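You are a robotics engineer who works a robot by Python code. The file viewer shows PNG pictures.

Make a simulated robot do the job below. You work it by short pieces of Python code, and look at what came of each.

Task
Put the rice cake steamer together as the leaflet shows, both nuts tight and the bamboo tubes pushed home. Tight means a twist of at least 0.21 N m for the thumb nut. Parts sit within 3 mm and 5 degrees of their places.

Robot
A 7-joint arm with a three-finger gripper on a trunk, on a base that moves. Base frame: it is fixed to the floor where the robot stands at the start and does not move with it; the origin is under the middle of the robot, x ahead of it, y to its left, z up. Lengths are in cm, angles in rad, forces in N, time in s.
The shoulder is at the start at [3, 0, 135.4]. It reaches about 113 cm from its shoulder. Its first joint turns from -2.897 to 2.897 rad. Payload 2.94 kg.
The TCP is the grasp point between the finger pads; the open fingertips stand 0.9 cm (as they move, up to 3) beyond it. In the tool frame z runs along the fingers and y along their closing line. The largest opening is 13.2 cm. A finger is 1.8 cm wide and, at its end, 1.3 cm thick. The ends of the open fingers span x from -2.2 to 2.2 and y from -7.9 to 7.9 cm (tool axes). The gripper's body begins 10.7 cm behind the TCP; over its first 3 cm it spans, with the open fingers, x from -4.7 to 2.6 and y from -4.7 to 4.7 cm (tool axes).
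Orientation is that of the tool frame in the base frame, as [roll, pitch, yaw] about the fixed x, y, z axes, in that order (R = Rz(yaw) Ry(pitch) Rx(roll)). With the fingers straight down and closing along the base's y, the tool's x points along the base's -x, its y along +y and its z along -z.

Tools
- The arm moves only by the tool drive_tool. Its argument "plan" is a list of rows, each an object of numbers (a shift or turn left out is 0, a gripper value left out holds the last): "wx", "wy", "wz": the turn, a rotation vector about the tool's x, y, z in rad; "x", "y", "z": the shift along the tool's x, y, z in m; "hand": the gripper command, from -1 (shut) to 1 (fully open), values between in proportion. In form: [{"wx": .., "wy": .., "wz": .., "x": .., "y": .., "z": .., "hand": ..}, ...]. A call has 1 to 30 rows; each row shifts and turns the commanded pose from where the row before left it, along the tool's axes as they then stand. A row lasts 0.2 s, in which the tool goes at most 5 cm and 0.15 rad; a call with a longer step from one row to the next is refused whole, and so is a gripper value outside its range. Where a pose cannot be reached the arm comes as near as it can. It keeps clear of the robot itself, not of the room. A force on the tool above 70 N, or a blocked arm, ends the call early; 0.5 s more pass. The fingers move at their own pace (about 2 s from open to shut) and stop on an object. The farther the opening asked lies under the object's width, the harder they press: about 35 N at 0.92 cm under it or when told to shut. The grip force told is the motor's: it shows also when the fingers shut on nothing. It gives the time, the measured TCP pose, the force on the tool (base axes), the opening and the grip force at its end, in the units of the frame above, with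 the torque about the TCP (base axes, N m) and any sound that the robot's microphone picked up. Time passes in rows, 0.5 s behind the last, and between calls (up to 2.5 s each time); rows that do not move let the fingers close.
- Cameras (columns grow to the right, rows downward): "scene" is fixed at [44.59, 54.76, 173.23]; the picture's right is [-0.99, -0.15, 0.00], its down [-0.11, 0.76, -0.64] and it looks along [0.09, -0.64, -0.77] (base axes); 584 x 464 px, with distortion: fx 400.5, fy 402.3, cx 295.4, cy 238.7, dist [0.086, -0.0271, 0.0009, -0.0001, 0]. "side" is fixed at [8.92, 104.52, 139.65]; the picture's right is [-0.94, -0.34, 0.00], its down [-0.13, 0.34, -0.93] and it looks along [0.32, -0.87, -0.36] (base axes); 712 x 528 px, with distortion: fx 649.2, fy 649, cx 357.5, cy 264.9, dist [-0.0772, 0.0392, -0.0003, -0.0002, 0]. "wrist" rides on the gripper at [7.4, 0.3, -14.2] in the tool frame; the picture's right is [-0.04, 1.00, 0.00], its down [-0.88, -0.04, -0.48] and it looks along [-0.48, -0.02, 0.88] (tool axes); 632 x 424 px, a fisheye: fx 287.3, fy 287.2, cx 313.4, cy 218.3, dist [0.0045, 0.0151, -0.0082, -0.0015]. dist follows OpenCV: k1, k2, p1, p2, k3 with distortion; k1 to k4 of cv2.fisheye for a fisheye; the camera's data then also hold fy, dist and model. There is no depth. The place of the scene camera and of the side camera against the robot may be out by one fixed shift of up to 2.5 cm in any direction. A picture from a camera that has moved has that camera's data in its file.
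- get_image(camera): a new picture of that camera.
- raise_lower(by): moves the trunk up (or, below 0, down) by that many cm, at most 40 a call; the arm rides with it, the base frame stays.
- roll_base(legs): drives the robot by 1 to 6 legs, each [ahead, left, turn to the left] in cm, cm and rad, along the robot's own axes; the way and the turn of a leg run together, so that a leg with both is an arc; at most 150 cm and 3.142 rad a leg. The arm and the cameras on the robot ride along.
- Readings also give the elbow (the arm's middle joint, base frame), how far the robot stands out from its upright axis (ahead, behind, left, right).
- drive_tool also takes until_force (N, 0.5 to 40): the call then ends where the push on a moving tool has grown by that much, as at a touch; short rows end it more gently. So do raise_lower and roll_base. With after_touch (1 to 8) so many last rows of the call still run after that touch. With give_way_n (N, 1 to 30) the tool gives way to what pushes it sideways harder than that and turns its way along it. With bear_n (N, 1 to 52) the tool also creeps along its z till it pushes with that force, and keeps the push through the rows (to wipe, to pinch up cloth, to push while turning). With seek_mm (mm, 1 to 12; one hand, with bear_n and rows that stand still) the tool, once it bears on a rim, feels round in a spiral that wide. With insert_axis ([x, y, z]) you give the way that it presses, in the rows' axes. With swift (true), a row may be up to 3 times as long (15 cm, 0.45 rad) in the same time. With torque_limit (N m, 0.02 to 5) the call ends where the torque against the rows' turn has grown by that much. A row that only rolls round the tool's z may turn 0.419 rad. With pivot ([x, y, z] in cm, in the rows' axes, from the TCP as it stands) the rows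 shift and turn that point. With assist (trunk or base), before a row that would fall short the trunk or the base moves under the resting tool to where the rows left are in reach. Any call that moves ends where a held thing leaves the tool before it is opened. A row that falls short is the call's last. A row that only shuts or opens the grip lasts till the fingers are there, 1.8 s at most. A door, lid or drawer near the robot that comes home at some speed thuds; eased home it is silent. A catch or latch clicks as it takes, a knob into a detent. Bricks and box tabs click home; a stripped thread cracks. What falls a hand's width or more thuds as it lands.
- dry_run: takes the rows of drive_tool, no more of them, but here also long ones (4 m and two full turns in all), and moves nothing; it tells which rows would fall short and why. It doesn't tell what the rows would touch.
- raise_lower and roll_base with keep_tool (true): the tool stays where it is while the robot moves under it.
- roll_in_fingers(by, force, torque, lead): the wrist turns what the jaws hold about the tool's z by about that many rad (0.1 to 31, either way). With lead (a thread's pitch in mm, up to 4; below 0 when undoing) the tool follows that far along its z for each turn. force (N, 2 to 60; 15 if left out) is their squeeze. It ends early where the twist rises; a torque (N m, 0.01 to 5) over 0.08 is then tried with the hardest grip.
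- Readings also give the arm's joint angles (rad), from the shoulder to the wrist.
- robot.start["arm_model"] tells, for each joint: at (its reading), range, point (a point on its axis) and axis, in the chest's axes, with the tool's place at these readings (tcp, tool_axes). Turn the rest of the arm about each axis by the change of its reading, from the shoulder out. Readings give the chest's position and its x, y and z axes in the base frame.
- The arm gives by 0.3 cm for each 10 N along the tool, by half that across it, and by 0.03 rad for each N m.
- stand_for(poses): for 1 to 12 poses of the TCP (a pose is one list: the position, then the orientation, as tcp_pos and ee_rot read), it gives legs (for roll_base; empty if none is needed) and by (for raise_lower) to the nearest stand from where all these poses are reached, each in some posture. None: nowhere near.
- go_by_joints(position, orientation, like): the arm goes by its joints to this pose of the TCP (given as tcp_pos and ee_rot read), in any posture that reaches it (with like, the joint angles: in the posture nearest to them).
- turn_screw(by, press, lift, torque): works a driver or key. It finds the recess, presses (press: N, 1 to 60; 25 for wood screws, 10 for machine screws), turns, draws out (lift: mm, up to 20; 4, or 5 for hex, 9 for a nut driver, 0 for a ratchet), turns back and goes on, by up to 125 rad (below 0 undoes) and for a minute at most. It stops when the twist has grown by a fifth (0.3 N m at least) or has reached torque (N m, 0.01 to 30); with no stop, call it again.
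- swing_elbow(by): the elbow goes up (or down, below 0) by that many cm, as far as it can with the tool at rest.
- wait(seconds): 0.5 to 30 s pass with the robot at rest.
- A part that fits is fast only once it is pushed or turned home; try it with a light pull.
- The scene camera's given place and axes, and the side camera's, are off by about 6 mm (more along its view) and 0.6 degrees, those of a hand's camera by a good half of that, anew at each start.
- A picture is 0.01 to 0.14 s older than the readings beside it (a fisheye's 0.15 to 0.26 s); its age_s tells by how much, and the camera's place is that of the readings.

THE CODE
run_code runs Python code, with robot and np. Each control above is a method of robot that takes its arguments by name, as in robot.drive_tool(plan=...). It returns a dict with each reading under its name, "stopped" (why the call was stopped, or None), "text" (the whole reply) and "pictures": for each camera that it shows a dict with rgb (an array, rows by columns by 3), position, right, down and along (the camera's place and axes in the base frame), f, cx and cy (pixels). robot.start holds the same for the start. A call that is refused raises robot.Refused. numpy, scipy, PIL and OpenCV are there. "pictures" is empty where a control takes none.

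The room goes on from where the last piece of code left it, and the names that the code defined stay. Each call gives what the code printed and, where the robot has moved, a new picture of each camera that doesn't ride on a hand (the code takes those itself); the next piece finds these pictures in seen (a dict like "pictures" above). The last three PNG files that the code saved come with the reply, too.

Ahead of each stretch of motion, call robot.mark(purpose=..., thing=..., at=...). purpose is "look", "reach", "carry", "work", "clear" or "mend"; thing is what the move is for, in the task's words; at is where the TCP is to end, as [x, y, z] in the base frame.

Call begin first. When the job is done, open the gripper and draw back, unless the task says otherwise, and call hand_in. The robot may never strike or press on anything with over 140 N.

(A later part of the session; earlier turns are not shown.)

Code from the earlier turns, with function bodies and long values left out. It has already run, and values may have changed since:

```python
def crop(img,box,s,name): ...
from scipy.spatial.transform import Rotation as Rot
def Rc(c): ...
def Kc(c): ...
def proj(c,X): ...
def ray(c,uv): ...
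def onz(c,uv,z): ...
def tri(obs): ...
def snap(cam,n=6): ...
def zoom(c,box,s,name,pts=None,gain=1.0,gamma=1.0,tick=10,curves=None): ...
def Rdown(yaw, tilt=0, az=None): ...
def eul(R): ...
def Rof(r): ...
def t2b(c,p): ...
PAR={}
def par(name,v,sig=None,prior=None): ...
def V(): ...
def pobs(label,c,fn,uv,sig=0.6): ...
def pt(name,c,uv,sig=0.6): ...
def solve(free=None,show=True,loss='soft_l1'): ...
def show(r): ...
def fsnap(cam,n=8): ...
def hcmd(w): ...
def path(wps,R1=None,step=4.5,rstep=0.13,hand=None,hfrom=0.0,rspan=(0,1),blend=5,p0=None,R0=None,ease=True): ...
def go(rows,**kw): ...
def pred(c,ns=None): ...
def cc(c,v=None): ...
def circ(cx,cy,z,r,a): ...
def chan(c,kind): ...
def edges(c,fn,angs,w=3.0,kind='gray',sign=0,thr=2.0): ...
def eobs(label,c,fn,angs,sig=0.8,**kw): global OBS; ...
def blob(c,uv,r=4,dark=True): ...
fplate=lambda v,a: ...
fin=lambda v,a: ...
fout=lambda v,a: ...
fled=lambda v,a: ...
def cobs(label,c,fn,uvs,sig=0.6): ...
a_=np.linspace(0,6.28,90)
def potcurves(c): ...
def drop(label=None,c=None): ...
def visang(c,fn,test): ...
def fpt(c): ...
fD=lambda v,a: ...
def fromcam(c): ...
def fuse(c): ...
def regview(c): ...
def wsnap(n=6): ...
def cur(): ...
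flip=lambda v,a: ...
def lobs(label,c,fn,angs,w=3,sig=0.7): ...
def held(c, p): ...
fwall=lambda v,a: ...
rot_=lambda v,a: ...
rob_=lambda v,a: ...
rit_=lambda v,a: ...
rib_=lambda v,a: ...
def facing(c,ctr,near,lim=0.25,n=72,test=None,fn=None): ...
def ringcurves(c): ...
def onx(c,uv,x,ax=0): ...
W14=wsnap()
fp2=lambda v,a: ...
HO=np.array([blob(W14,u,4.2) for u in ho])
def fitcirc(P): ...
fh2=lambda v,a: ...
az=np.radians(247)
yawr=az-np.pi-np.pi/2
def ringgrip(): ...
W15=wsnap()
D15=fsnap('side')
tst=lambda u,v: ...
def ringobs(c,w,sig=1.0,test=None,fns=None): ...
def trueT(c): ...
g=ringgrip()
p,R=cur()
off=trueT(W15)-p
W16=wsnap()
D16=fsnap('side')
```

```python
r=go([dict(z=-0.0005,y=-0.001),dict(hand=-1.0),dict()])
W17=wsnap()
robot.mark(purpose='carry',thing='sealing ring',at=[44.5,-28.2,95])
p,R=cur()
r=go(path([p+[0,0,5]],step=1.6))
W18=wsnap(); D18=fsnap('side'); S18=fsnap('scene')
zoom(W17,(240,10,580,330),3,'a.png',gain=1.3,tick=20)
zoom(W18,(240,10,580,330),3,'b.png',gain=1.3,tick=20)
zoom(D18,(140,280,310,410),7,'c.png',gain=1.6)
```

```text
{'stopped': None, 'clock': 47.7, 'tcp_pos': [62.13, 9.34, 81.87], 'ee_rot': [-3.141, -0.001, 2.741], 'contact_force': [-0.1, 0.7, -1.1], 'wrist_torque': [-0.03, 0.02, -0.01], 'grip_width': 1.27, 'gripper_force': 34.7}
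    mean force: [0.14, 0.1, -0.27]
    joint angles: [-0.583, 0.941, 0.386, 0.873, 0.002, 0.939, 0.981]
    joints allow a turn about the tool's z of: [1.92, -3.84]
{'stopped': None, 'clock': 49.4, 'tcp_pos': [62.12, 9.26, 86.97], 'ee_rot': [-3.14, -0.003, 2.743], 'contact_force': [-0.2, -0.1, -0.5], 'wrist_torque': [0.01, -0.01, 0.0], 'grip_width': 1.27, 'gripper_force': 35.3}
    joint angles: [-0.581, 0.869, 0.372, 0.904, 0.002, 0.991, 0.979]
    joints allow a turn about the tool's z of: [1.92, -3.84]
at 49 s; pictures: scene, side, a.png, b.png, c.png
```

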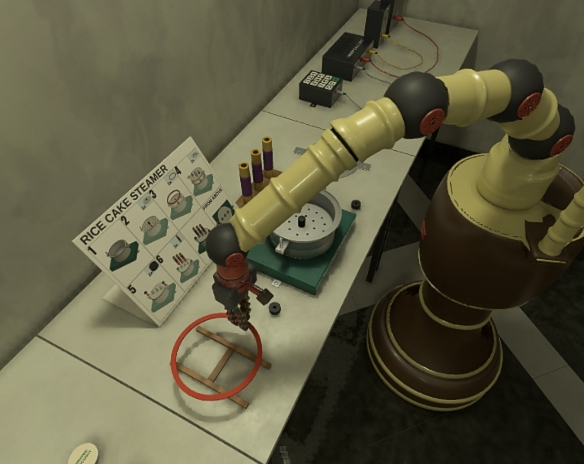

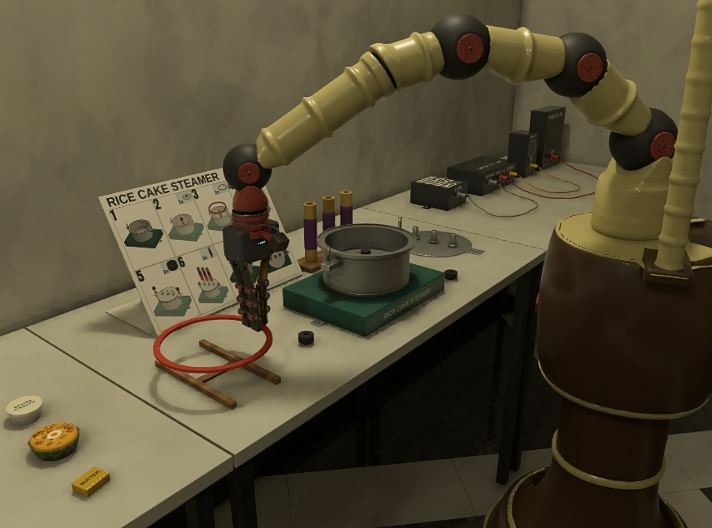

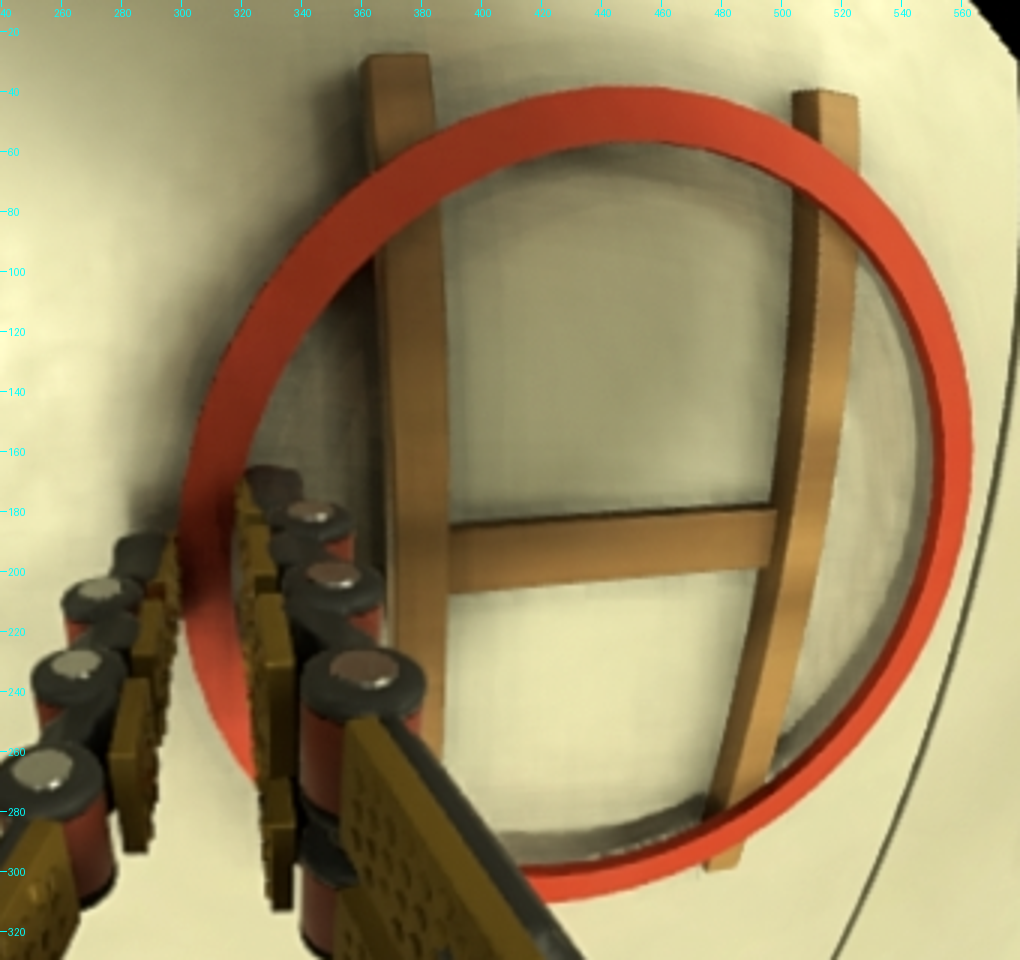

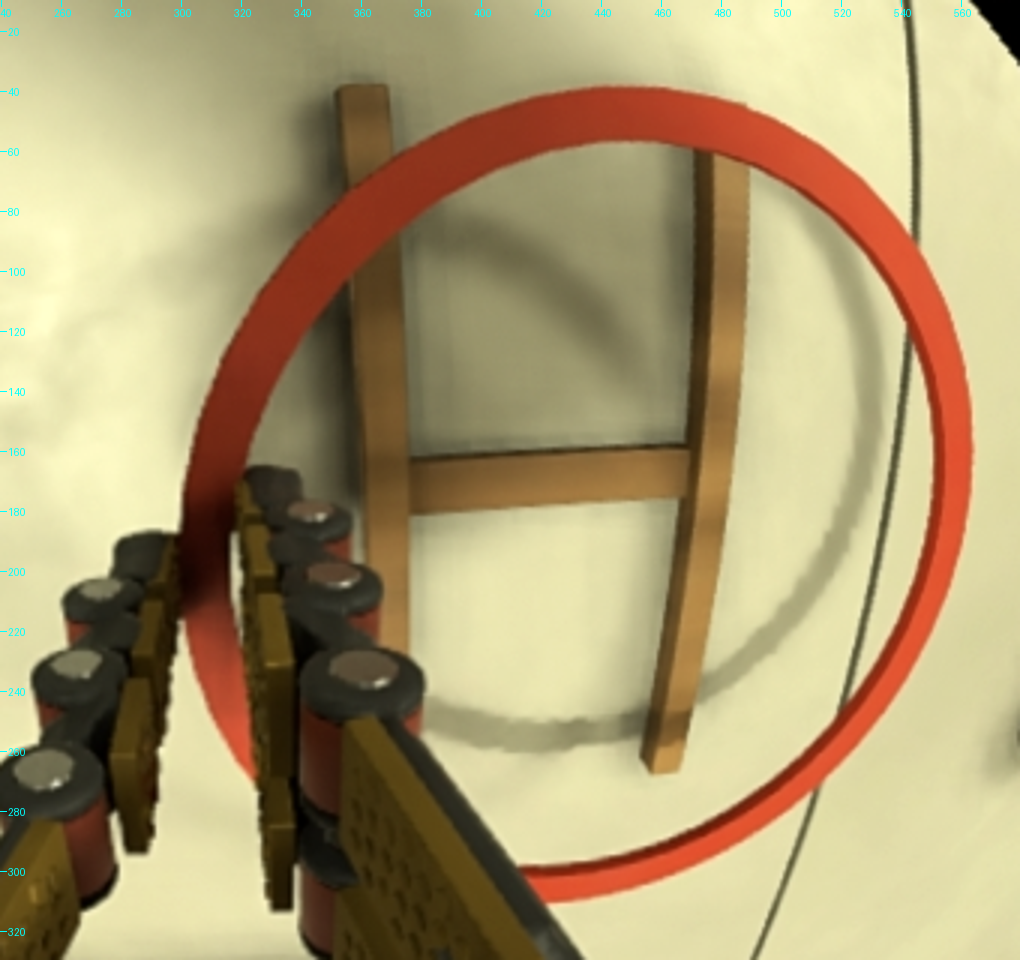

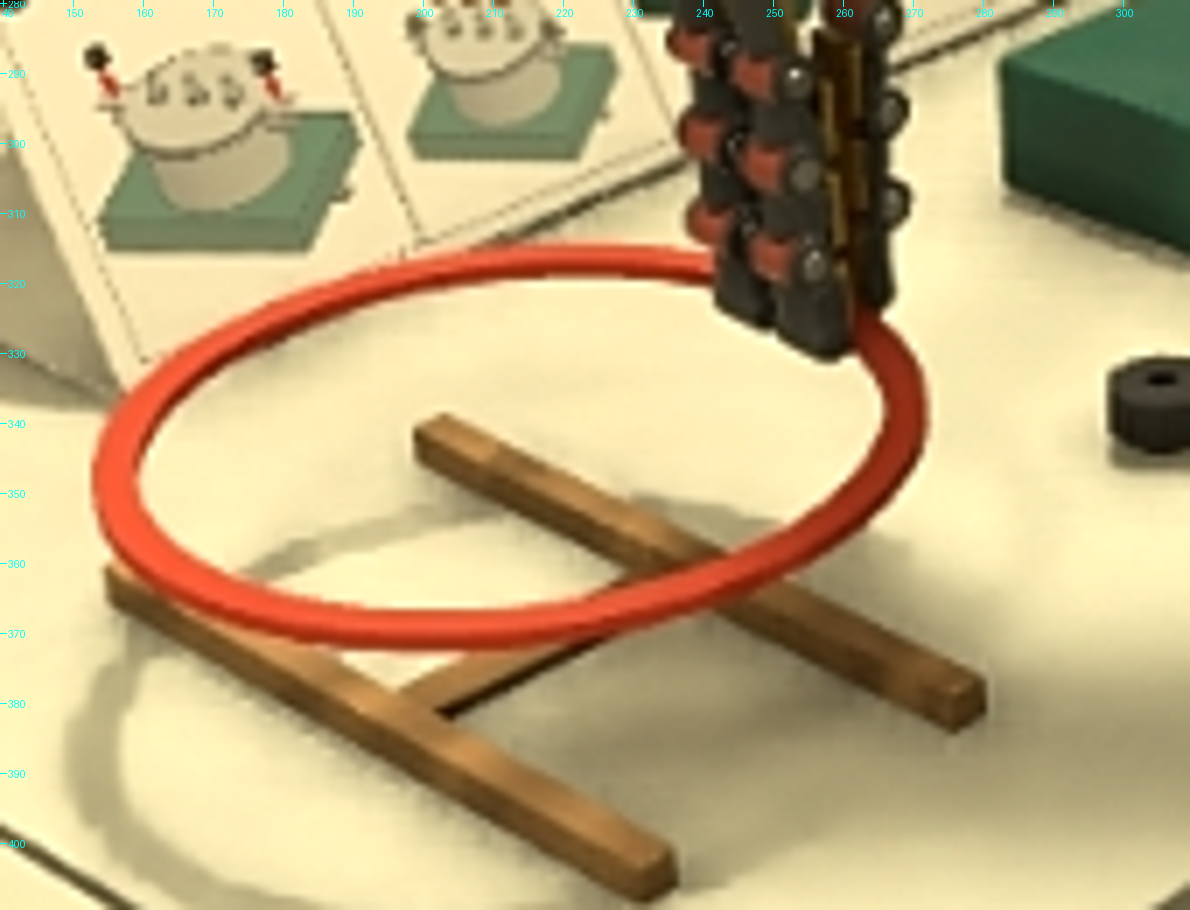

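```python
par('rt',[0,9.57,2.28,0,0],[1,1,.5,.05,.05])
def frt(c,ri,dz=0):
    def f(v,a):
        q=v['rt']; R_=v['ringd'][ri]; x=R_*np.cos(a); y=R_*np.sin(a)
        return t2b(c,np.stack([q[0]+x,q[1]+y,q[2]+dz*v['ringd'][3]+q[3]*x+q[4]*y],1))
    return f
def rtobs(c):
    h=c['h']; tst=lambda u,v:not(u<425 and v>150)
    fo,fi=frt(c,2),frt(c,1); U=[]
    for lab,f,near,sg in(('rto',fo,False,-1),('rti',fi,True,1)):
        a=np.linspace(0,2*np.pi,72,endpoint=False); v=V(); P=f(v,a); ctr=P.mean(0); d=cc(h)['position'][:2]-P[:,:2]; d/=np.linalg.norm(d,axis=1)[:,None]
        o=(P-ctr)[:,:2]; o/=np.linalg.norm(o,axis=1)[:,None]; s=(d*o).sum(1); ok=(s>0.05) if near else (s<-0.05)
        ok&=np.array([tst(*q) for q in proj(cc(h),P)])
        drop(lab); U.append(eobs(lab,h,f,a[ok],w=3.5,kind='red',sign=sg,thr=6,sig=1.0))
    return np.concatenate(U)
for it in range(2): U=rtobs(W18); solve(free=['rt'],show=False)
print(np.round(V()['rt'],3),PAR['rt']['sd'])
def level(nrm,R):
    n=R@(nrm/np.linalg.norm(nrm)); ax=np.cross(n,[0,0,-1.]); return Rot.from_rotvec(ax).as_matrix()@R
q=V()['rt']; Rr=level(np.array([-q[3],-q[4],1]),Rdown(-0.85))
tgt=np.r_[V()['pot'],94.0]-Rr@q[:3]; print(tgt,eul(Rr))
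r=go(path([[60,6,99],[tgt[0]+2,tgt[1]+5,100.5],tgt+[0,0,2],tgt],Rr,step=3.3,blend=6,rspan=(0.1,0.85)))
W19=wsnap(); D19=fsnap('side'); S19=fsnap('scene')
zoom(W19,(200,0,600,340),3,'a.png',gain=1.2,tick=20,curves=[proj(cc(W19['h']),frt(W19,2)(V(),a_)),proj(cc(W19),flip(V(),a_))],pts=pred(W19,['studA','studB']))
zoom(D19,(300,190,440,290),9,'c.png',gain=1.6)
```

```text
cost 80.1 n 1418 bad [('rob', 'W13', 0.96)]
cost 80.2 n 1423 bad [('rob', 'W13', 0.96)]
[-2.060e-01  9.592e+00  2.330e+00  2.000e-03 -4.000e-03] [0.02971917 0.0617807  0.08310766 0.00709247 0.00609414]
[ 44.41190968 -28.20261414  96.36436128] [-3.1380706305659687, -0.002053731515799573, 2.2915890369399414]
{'stopped': None, 'clock': 53.4, 'tcp_pos': [44.29, -28.4, 96.14], 'ee_rot': [3.142, 0.0, 2.293], 'contact_force': [0.7, 0.1, -0.6], 'wrist_torque': [-0.04, 0.02, 0.02], 'grip_width': 1.27, 'gripper_force': 35.2}
    joint angles: [-0.103, 0.009, 0.665, 1.792, 0.002, 0.67, 0.949]
    joints allow a turn about the tool's z of: [1.92, -3.84]
at 53 s; pictures: scene, side, a.png, c.png
```

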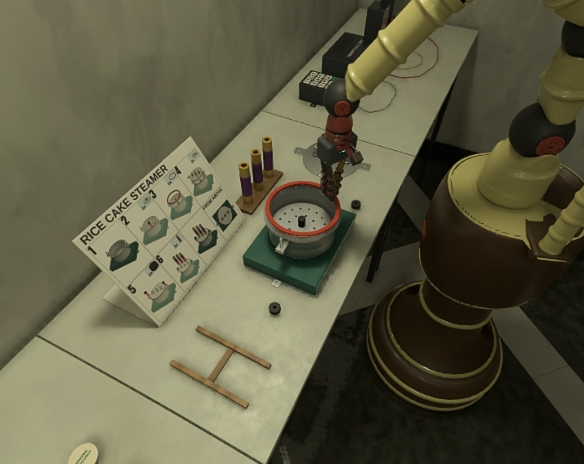

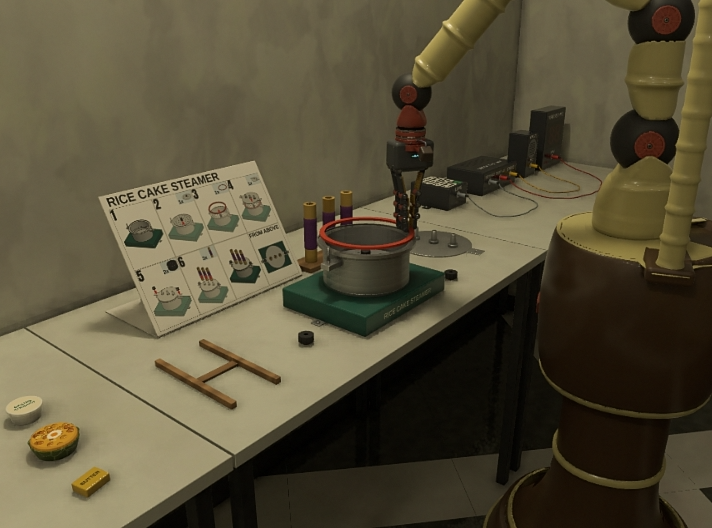

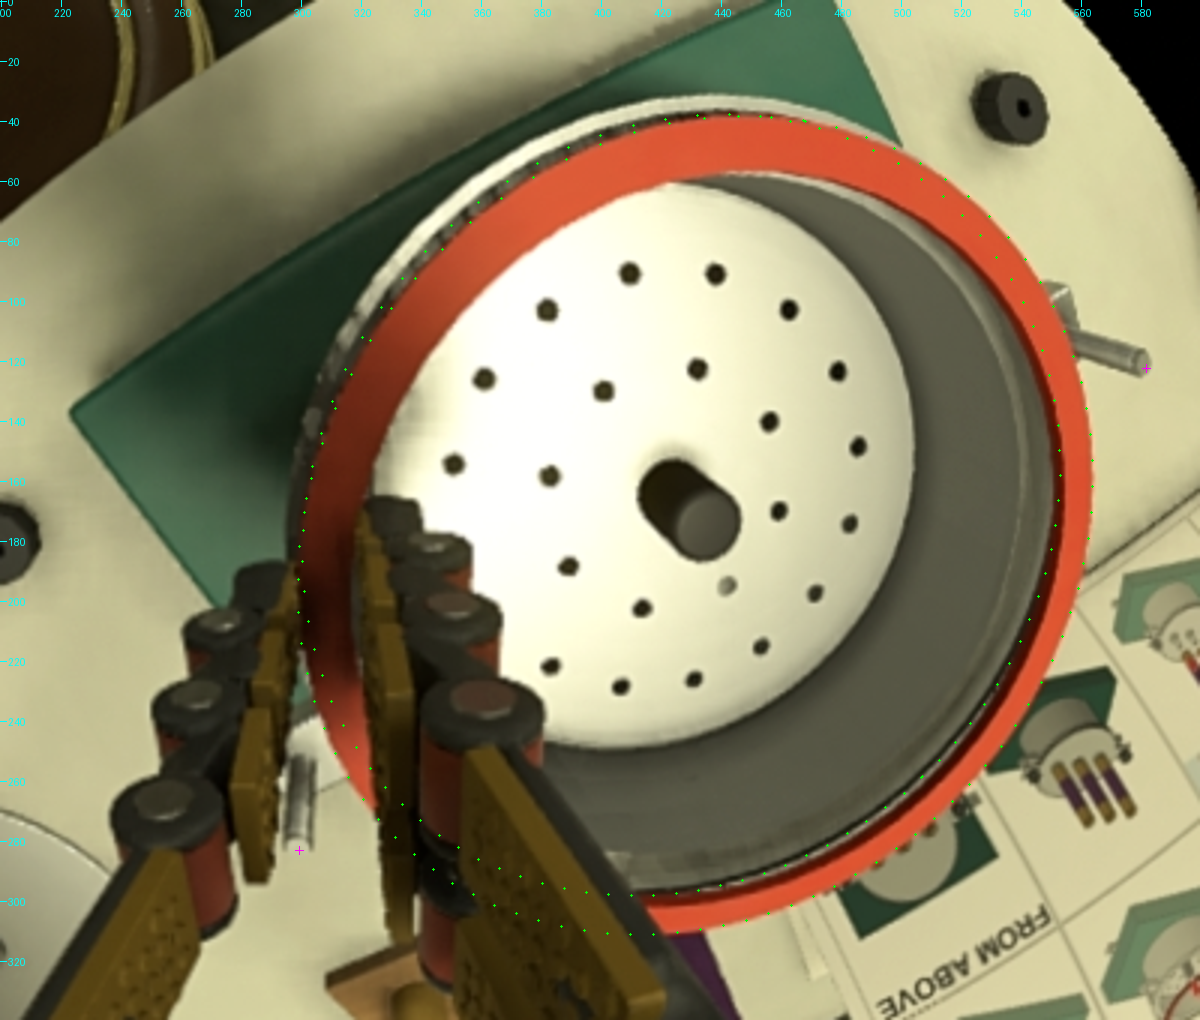

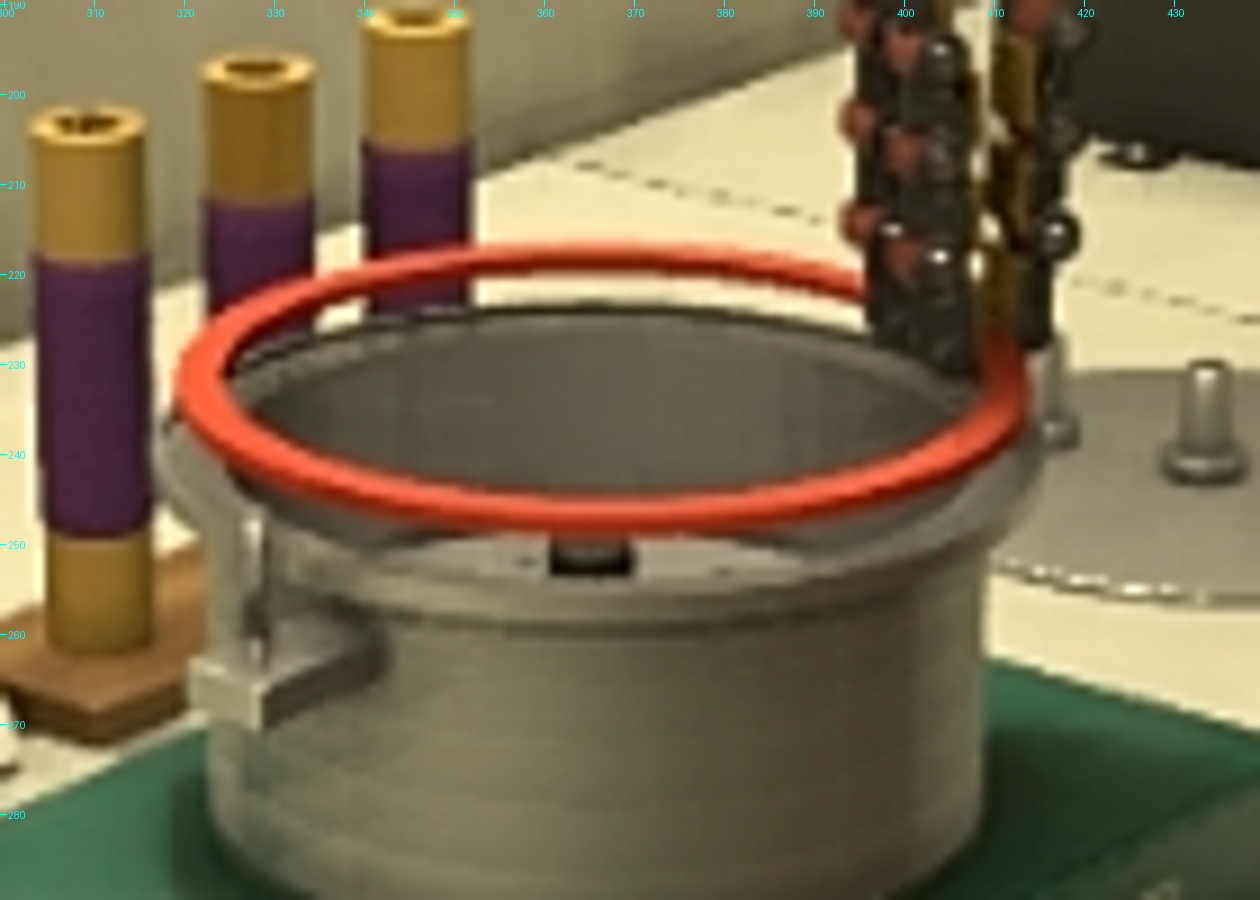

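```python
hi=[(255,127),(285,132),(302,156.5),(297,183.5),(246.5,193),(229.5,171.5),(232,144)]
HI=np.array([blob(W14,u,4.2) for u in hi])
PH=onz(cc(W14),np.r_[HO,HI],V()['plate2'][2]); ang=np.arctan2(*(PH[:,:2]-V()['plate2'][:2]).T[::-1])
print(np.round(np.degrees(np.sort(ang[:14])),1),np.round(np.degrees(np.sort(ang[14:])),1),np.linalg.norm(PH[14:,:2]-V()['plate2'][:2],axis=1))
no,ni=15,8
for n in(14,15,16,17): print(n,abs(np.mean(np.exp(1j*n*ang[:14]))))
for n in(7,8,9): print(n,abs(np.mean(np.exp(1j*n*ang[14:]))))
zoom(W19,(520,15,600,140),9,'a.png',pts=pred(W19),gain=1.3)
zoom(W19,(180,120,330,300),7,'b.png',pts=pred(W19),gain=1.5)
```

```text
[-169.4 -146.9 -124.5 -102.   -79.5  -57.1   10.5   33.    55.4   78.
  100.6  122.9  145.4  168. ] [-146.9 -101.8  -56.9   33.2   78.   122.3  168.4] [3.79494853 3.80830699 3.76837054 3.78148718 3.82200787 3.82007988
 3.80021525]
14 0.1294425349068059
15 0.14311810364150376
16 0.9997904792191674
17 0.13670154517809663
7 0.15335068150810124
8 0.9990149786639286
9 0.12825295643438792
at 53 s; pictures: a.png, b.png
```

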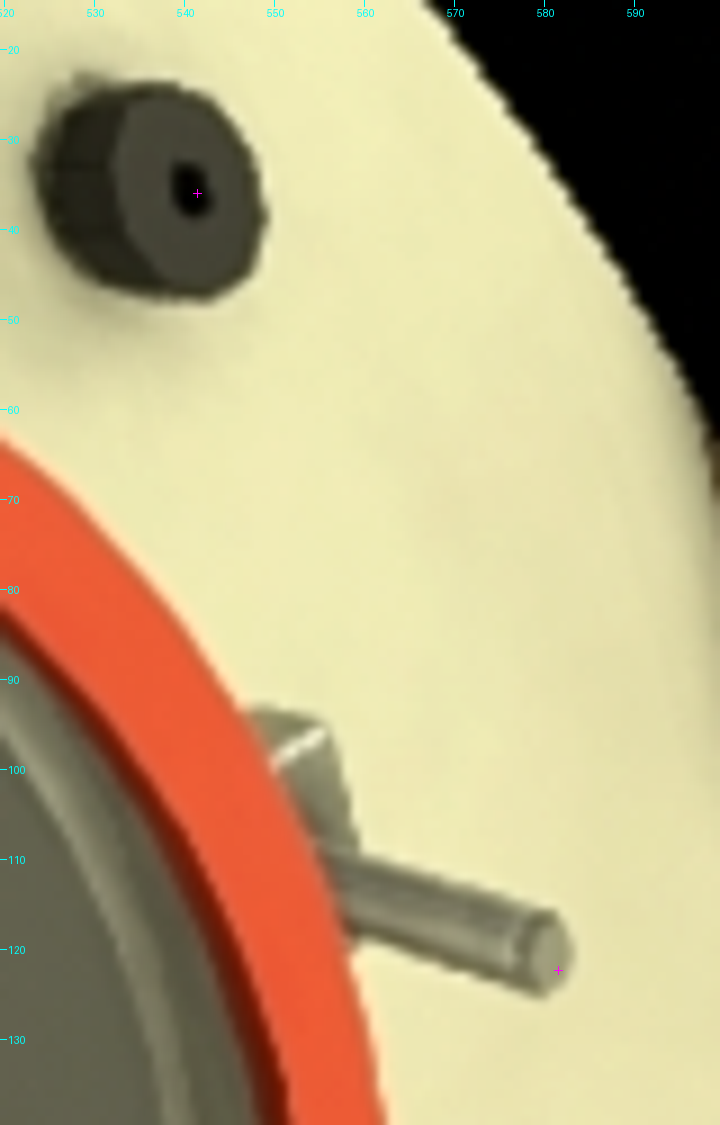

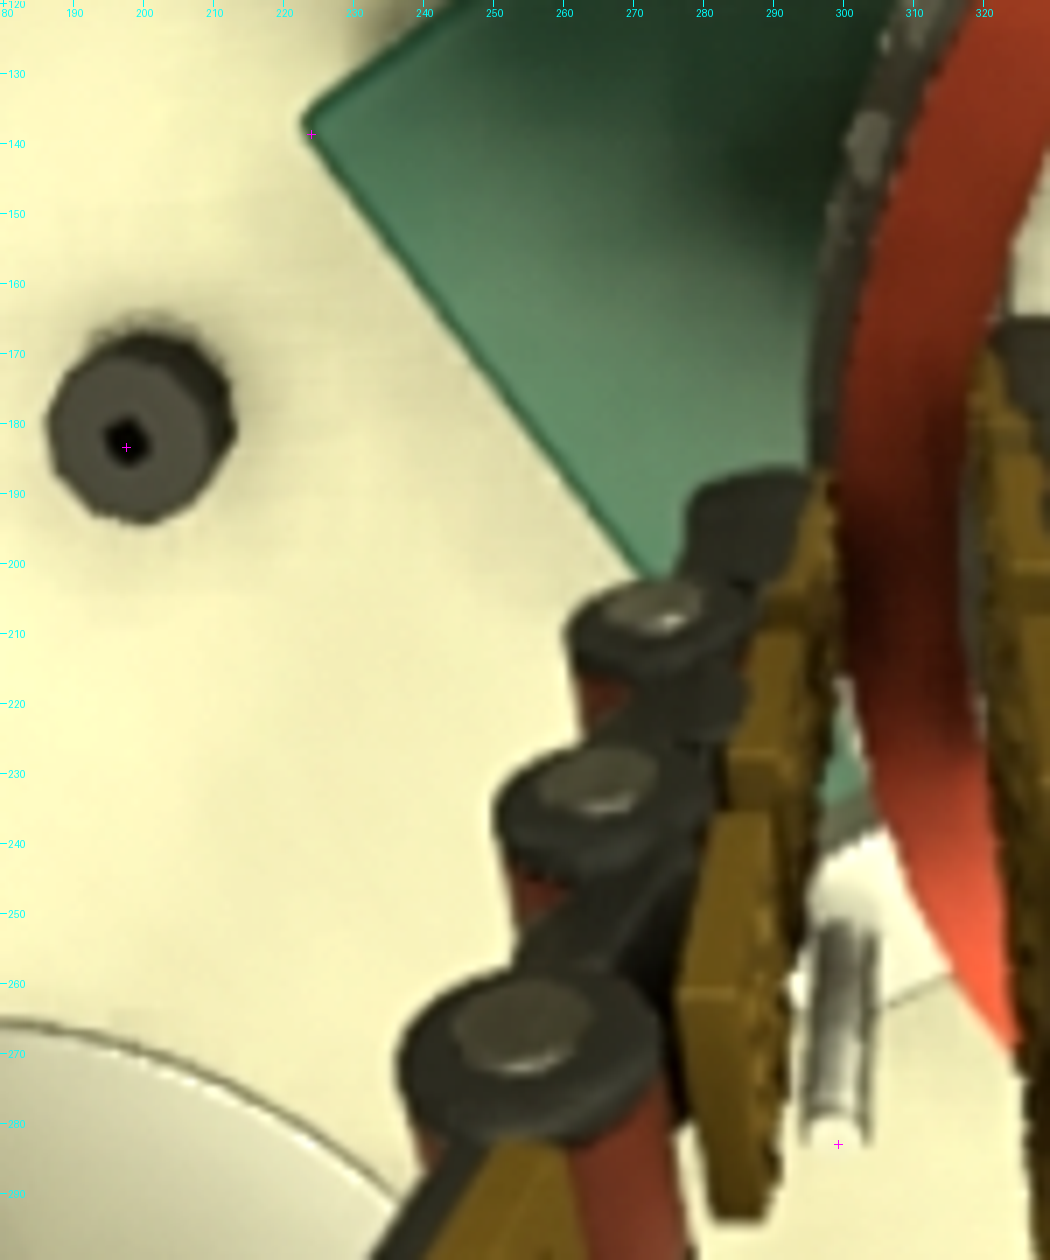

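```python
par('hp',[np.radians(33.0),3.8],[0.1,0.2])
def holes(v):
    return np.r_[circ(*v['plate2'],v['hr'][0],v['hp'][0]+np.arange(16)*np.pi/8),circ(*v['plate2'],v['hp'][1],v['hp'][0]+np.arange(8)*np.pi/4)]
def holeobs(c,r=4.5,test=None,tol=2.5,sig=0.35):
    p=proj(cc(c),holes(V())); I=[];U=[]; im=c['rgb'].mean(2)
    for i,u in enumerate(p):
        if test and not test(*u): continue
        b=blob(c,u,r)
        if np.all(np.isfinite(b)) and np.linalg.norm(b-u)<tol: I.append(i);U.append(b)
    drop('holes',c); U=np.array(U); pobs('holes',c,lambda v:holes(v)[I],U,sig); return U
drop('h2'); holeobs(W14,4.2,test=lambda u,v:not(236<u<288 and v>186))
regview(W19)
for k,uv in dict(nutB=(540.7,35.7),studB=(580.6,120.7),nutA=(197.5,182.8),studA=(299,282.3)).items(): pt(k,W19,uv,0.5)
U=holeobs(W19,4.5,test=lambda u,v:not(u<378 and v>165))
rtobs(W19)
tf=lambda u,v:u>430 and v>65 or (400<u<430 and v>200)
solve(show=False)
U2=eobs('fwall',W19,fwall,visang(W19,fwall,tf),w=2.5,sign=-1,sig=0.8)
solve(show=['pot','plate2','rt','rim','lip','studA','studB','wrist_p','wrist_w','ringd',W19['id']+'_p',W19['id']+'_w'])
def ringnow(c):
    q=V()['rt']; h=held(c,[q[:3],q[:3]+[1,0,q[3]],q[:3]+[0,1,q[4]]]); return h[0],h[1,2]-h[0,2],h[2,2]-h[0,2]
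print(ringnow(W19),V()['pot']-ringnow(W19)[0][:2])
zoom(W19,(280,20,590,320),4,'a.png',gain=1.3,tick=20,curves=[proj(cc(W19),f(V(),a_)) for f in(flip,fin)],pts=np.r_[U,U2])
```

```text
cost 113.9 n 1715 bad [('rob', 'W13', 0.97)]
wrist_p    [ 0.13 -0.3   0.44] +- [0.02 0.04 0.08]
wrist_w    [ 0.0039 -0.0006  0.0057] +- [0.0011 0.001  0.0009]
studA      [ 47.71 -33.97  93.72] +- [0.05 0.11 0.14]
studB      [ 55.76 -10.09  93.75] +- [0.06 0.05 0.1 ]
pot        [ 51.74 -22.02] +- [0.04 0.04]
rim        [91.81  9.07 10.68 92.1 ] +- [0.09 0.02 0.08 0.16]
lip        [91.99 10.45] +- [0.09 0.02]
ringd      [79.57  9.15 10.25  0.54] +- [0.1  0.03 0.03 0.08]
plate2     [ 51.87 -21.85  86.47] +- [0.04 0.04 0.1 ]
rt         [-0.2   9.57  2.31  0.   -0.  ] +- [0.05 0.07 0.12 0.01 0.01]
W22_p      [ 0.04  0.07 -0.01] +- [0.04 0.04 0.04]
W22_w      [-0.0003 -0.0002  0.0005] +- [0.001 0.001 0.001]
cost 118.3 n 1750 bad []
(array([ 51.6373918, -22.2328788,  93.8144968]), np.float64(-0.003495674627487233), np.float64(0.0038542474375447)) [0.0982031  0.20996952]
at 53 s; pictures: a.png
```

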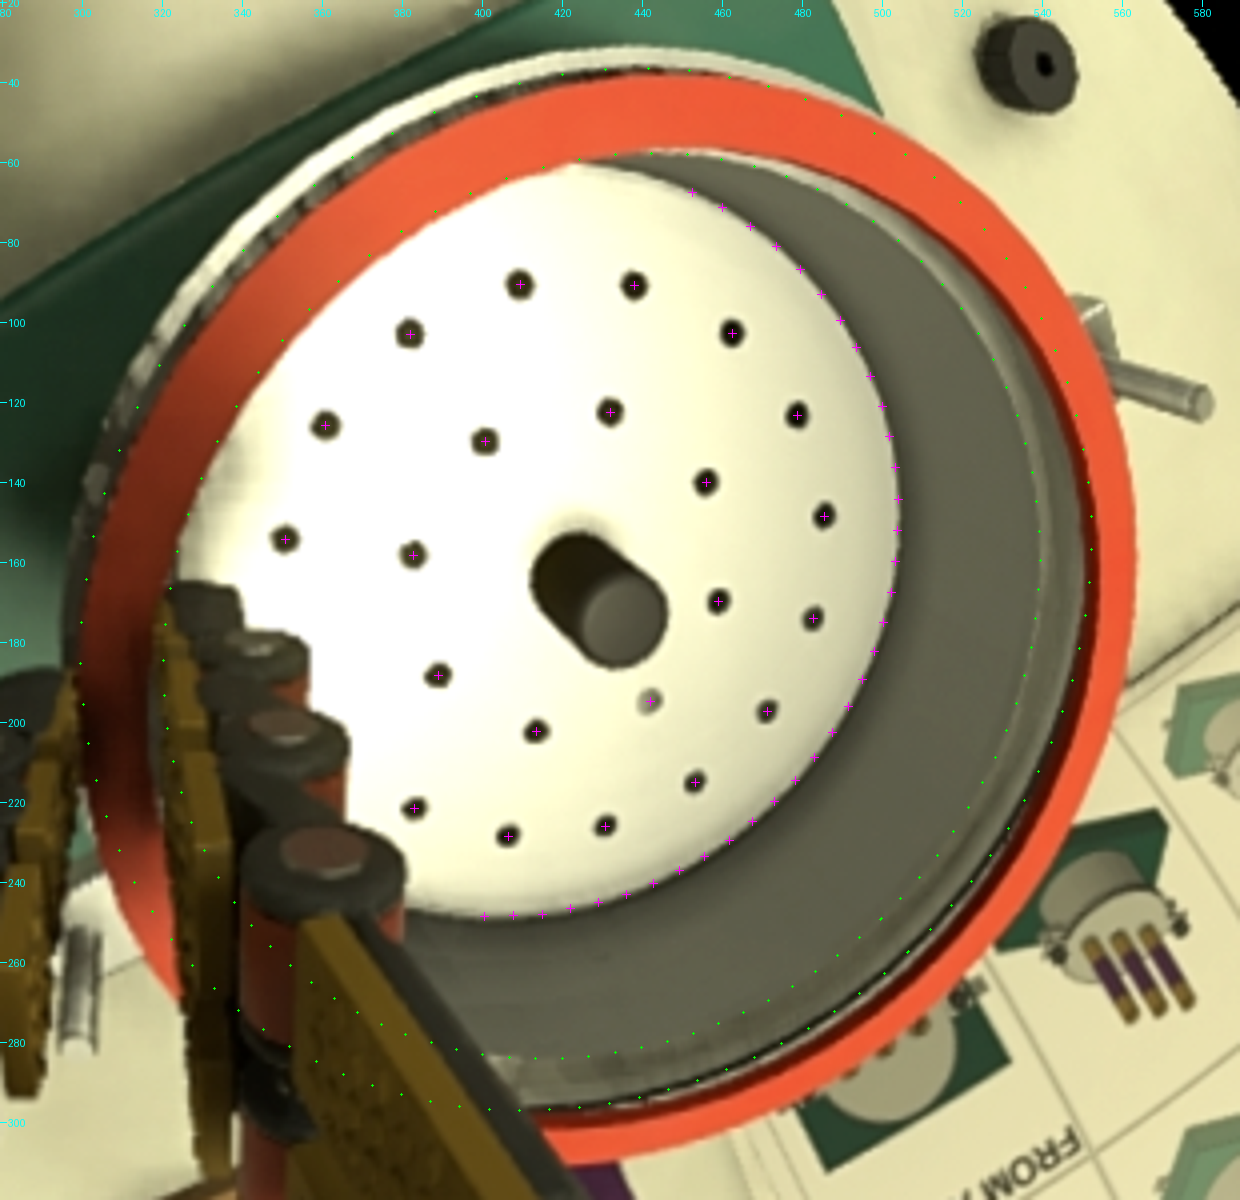

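```python
d=V()['pot']-ringnow(W19)[0][:2]; p,R=cur()
R2=R@Rot.from_rotvec([0.012,0,0]).as_matrix(); q=V()['rt'][:3]
t=p+np.r_[d,-0.75]+np.r_[(R@q-R2@q)[:2],0]
r=go(path([t],R2,step=0.3),until_force=4)
def potview(c,test):
    regview(c); holeobs(c,4.5,test=test)
    solve(free=[c['id']+'_p',c['id']+'_w'],show=False)
W20=wsnap(); potview(W20,lambda u,v:not(u<385 and v>165))
rtobs(W20); solve(free=['rt'],show=False); print(V()['rt'])
print(ringnow(W20),V()['pot']-ringnow(W20)[0][:2],V()[W20['id']+'_p'])
zoom(W20,(280,20,590,320),4,'a.png',gain=1.3,tick=20,curves=[proj(cc(W20),f(V(),a_)) for f in(flip,fin)],pts=pred(W20,['studA','studB']))
```

```text
{'stopped': None, 'clock': 54.7, 'tcp_pos': [44.55, -27.91, 95.4], 'ee_rot': [-3.13, -0.005, 2.293], 'contact_force': [0.4, -0.1, -0.9], 'wrist_torque': [-0.01, 0.02, -0.02], 'grip_width': 1.27, 'gripper_force': 34.9}
    joint angles: [-0.112, 0.033, 0.667, 1.777, -0.003, 0.674, 0.963]
    joints allow a turn about the tool's z of: [1.92, -3.84]
cost 92.0 n 1573 bad []
cost 90.6 n 1572 bad []
[-2.03171100e-01  9.58242840e+00  2.32966929e+00  2.71486764e-03
 -4.24019466e-03]
(array([ 51.86301218, -21.80111432,  92.98601616]), np.float64(0.000996288919196786), np.float64(-0.0074238364966277)) [-0.12741729 -0.22179497] [-0.03065771  0.08861777 -0.01093578]
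at 55 s; pictures: scene, side, a.png
```

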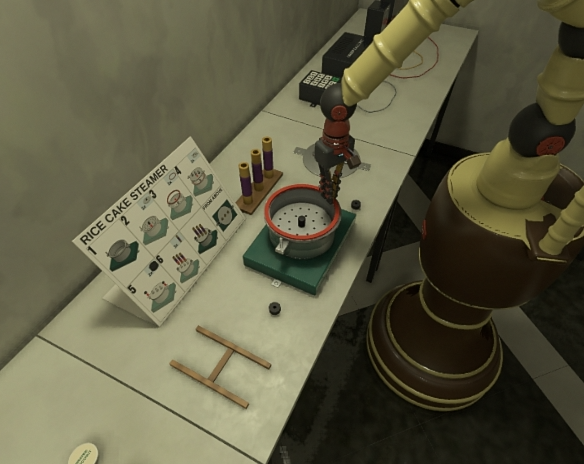

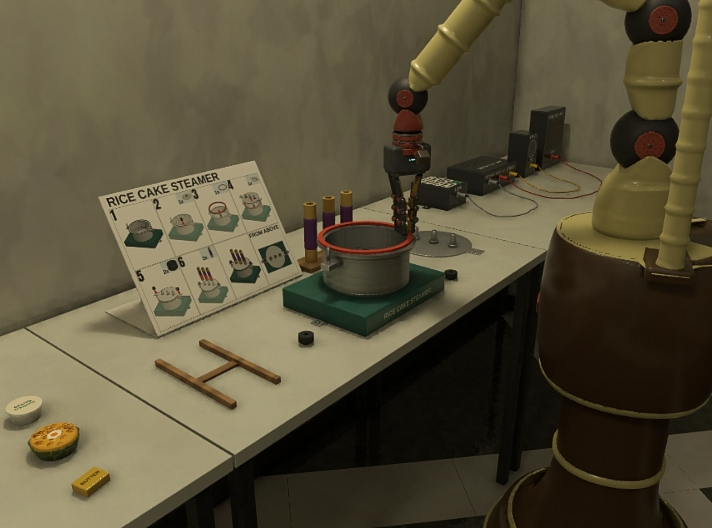

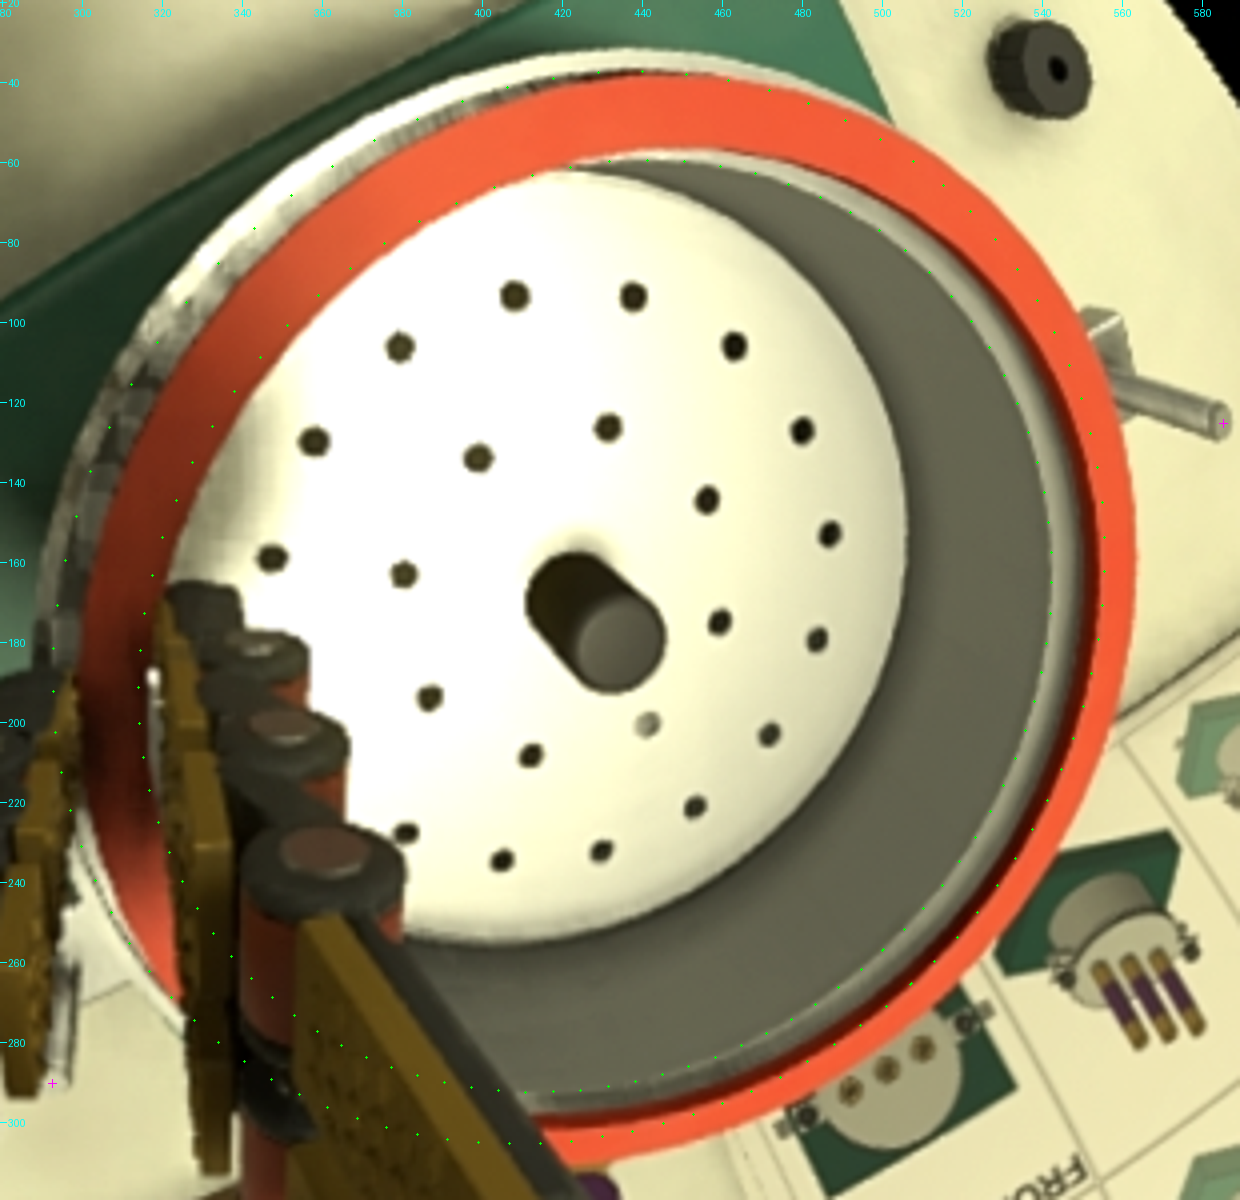

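```python
CMD={'p':trueT(W20),'R':cur()[1]}
_path=path
def path(wps,R1=None,p0=None,R0=None,**kw):
    return _path(wps,R1,p0=CMD['p'] if p0 is None else p0,R0=CMD['R'] if R0 is None else R0,**kw)
def go(rows,**kw):
    r=show(robot.drive_tool(plan=rows,**kw))
    if r['stopped'] or 'bear_n' in kw or 'give_way_n' in kw: CMD['p'],CMD['R']=cur()
    else:
        p,R=CMD['p'].copy(),CMD['R'].copy()
        for q in rows:
            p=p+100*R@np.array([q.get(k,0) for k in 'xyz']); R=R@Rot.from_rotvec([q.get(k,0) for k in('wx','wy','wz')]).as_matrix()
        CMD['p'],CMD['R']=p,R
        pm,Rm=cur(); print('   meas-cmd',np.round(pm-p,2),np.round(Rot.from_matrix(Rm@R.T).as_rotvec(),4))
    return r
d=V()['pot']-ringnow(W20)[0][:2]
r=go(path([CMD['p']+np.r_[d,-0.15]],step=0.12)+[dict()],until_force=4)
W21=wsnap(); potview(W21,lambda u,v:not(u<390 and v>165))
print(ringnow(W21),V()['pot']-ringnow(W21)[0][:2],trueT(W21)-CMD['p'])
zoom(W21,(280,20,590,320),4,'a.png',gain=1.3,tick=20,curves=[proj(cc(W21),f(V(),a_)) for f in(flip,fin)],pts=pred(W21,['studA','studB']))
```

```text
{'stopped': None, 'clock': 56.2, 'tcp_pos': [44.29, -28.3, 95.19], 'ee_rot': [-3.13, -0.005, 2.293], 'contact_force': [-0.1, 0.0, -0.4], 'wrist_torque': [0.0, 0.03, 0.02], 'grip_width': 1.27, 'gripper_force': 34.8}
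    joint angles: [-0.108, 0.03, 0.67, 1.782, -0.003, 0.668, 0.958]
    joints allow a turn about the tool's z of: [1.92, -3.84]
   meas-cmd [-0.15 -0.11 -0.09] [ 0.0003  0.0006 -0.    ]
cost 94.3 n 1615 bad []
(array([ 51.60751381, -21.99101925,  92.78235947]), np.float64(0.0017222631935567279), np.float64(-0.007943356181243644)) [ 0.12808109 -0.03189004] [-0.12411377  0.02922316 -0.04855263]
at 56 s; pictures: scene, side, a.png
```

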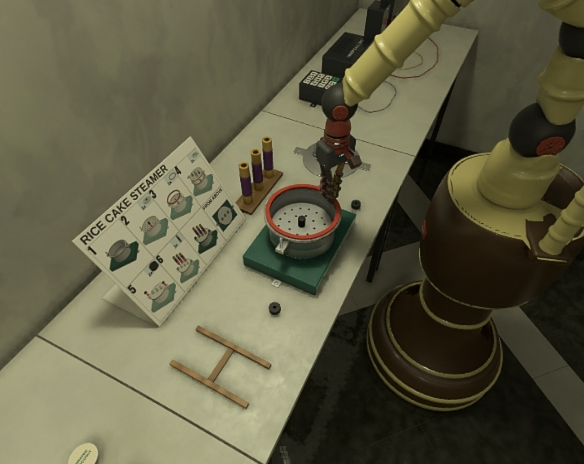

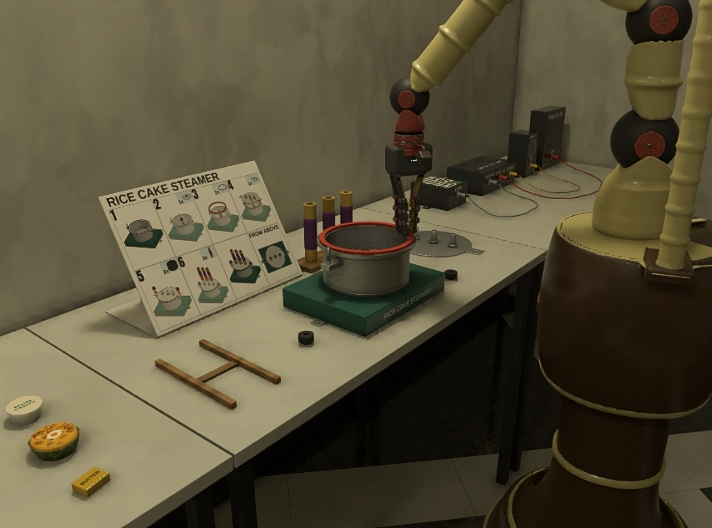

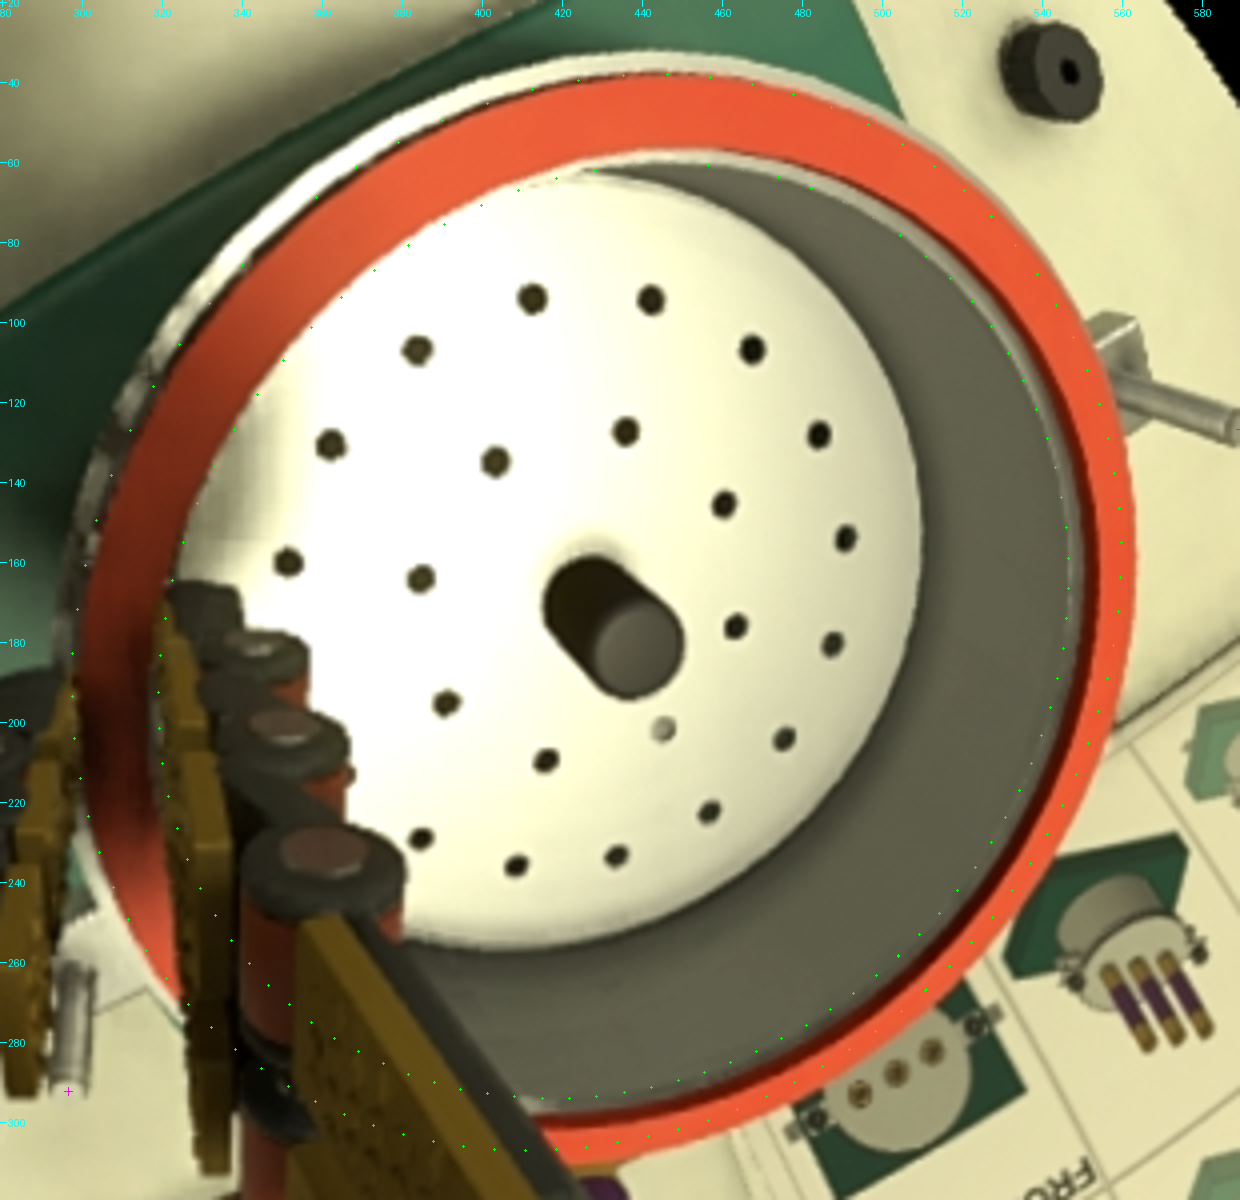

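```python
rows=path([CMD['p']+[0.07,-0.02,-0.08]],step=0.2,ease=False)+path([[0,0,-0.8]],p0=np.zeros(3),step=0.08,ease=False)
r=go(rows,until_force=3)
W22=wsnap(); potview(W22,lambda u,v:not(u<390 and v>165)); D22=fsnap('side')
rtobs(W22); solve(free=['rt'],show=False); print(V()['rt'])
print(ringnow(W22),V()['pot']-ringnow(W22)[0][:2],trueT(W22))
zoom(W22,(280,20,590,320),4,'a.png',gain=1.3,tick=20,curves=[proj(cc(W22),f(V(),a_)) for f in(flip,fin)],pts=pred(W22,['studA','studB']))
zoom(D22,(310,210,425,275),11,'c.png',gain=1.6)
```

```text
{'stopped': "stopped in row 7: the force on the tool changed by as much as was asked; the commanded pose now lies on the row's line, as far along as the tool got", 'clock': 58.2, 'tcp_pos': [44.46, -28.19, 95.1], 'ee_rot': [-3.13, -0.005, 2.293], 'contact_force': [0.0, 0.2, 0.4], 'wrist_torque': [-0.05, 0.01, 0.01], 'grip_width': 1.27, 'gripper_force': 35.1}
    joint angles: [-0.106, 0.035, 0.67, 1.777, -0.003, 0.667, 0.956]
    joints allow a turn about the tool's z of: [1.92, -3.84]
    stopped in row 7: the force on the tool changed by as much as was asked; the commanded pose now lies on the row's line, as far along as the tool got
cost 94.6 n 1657 bad []
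cost 93.9 n 1656 bad []
[-2.11784905e-01  9.56777452e+00  2.30586490e+00  8.74788291e-04
 -2.54506573e-03]
(array([ 51.8143132 , -22.06437437,  92.65877918]), np.float64(0.003907981717276243), np.float64(-0.009826071650181234)) [-0.0787183   0.04146509] [ 44.52650232 -28.22158014  95.08381627]
at 58 s; pictures: scene, side, a.png, c.png
```

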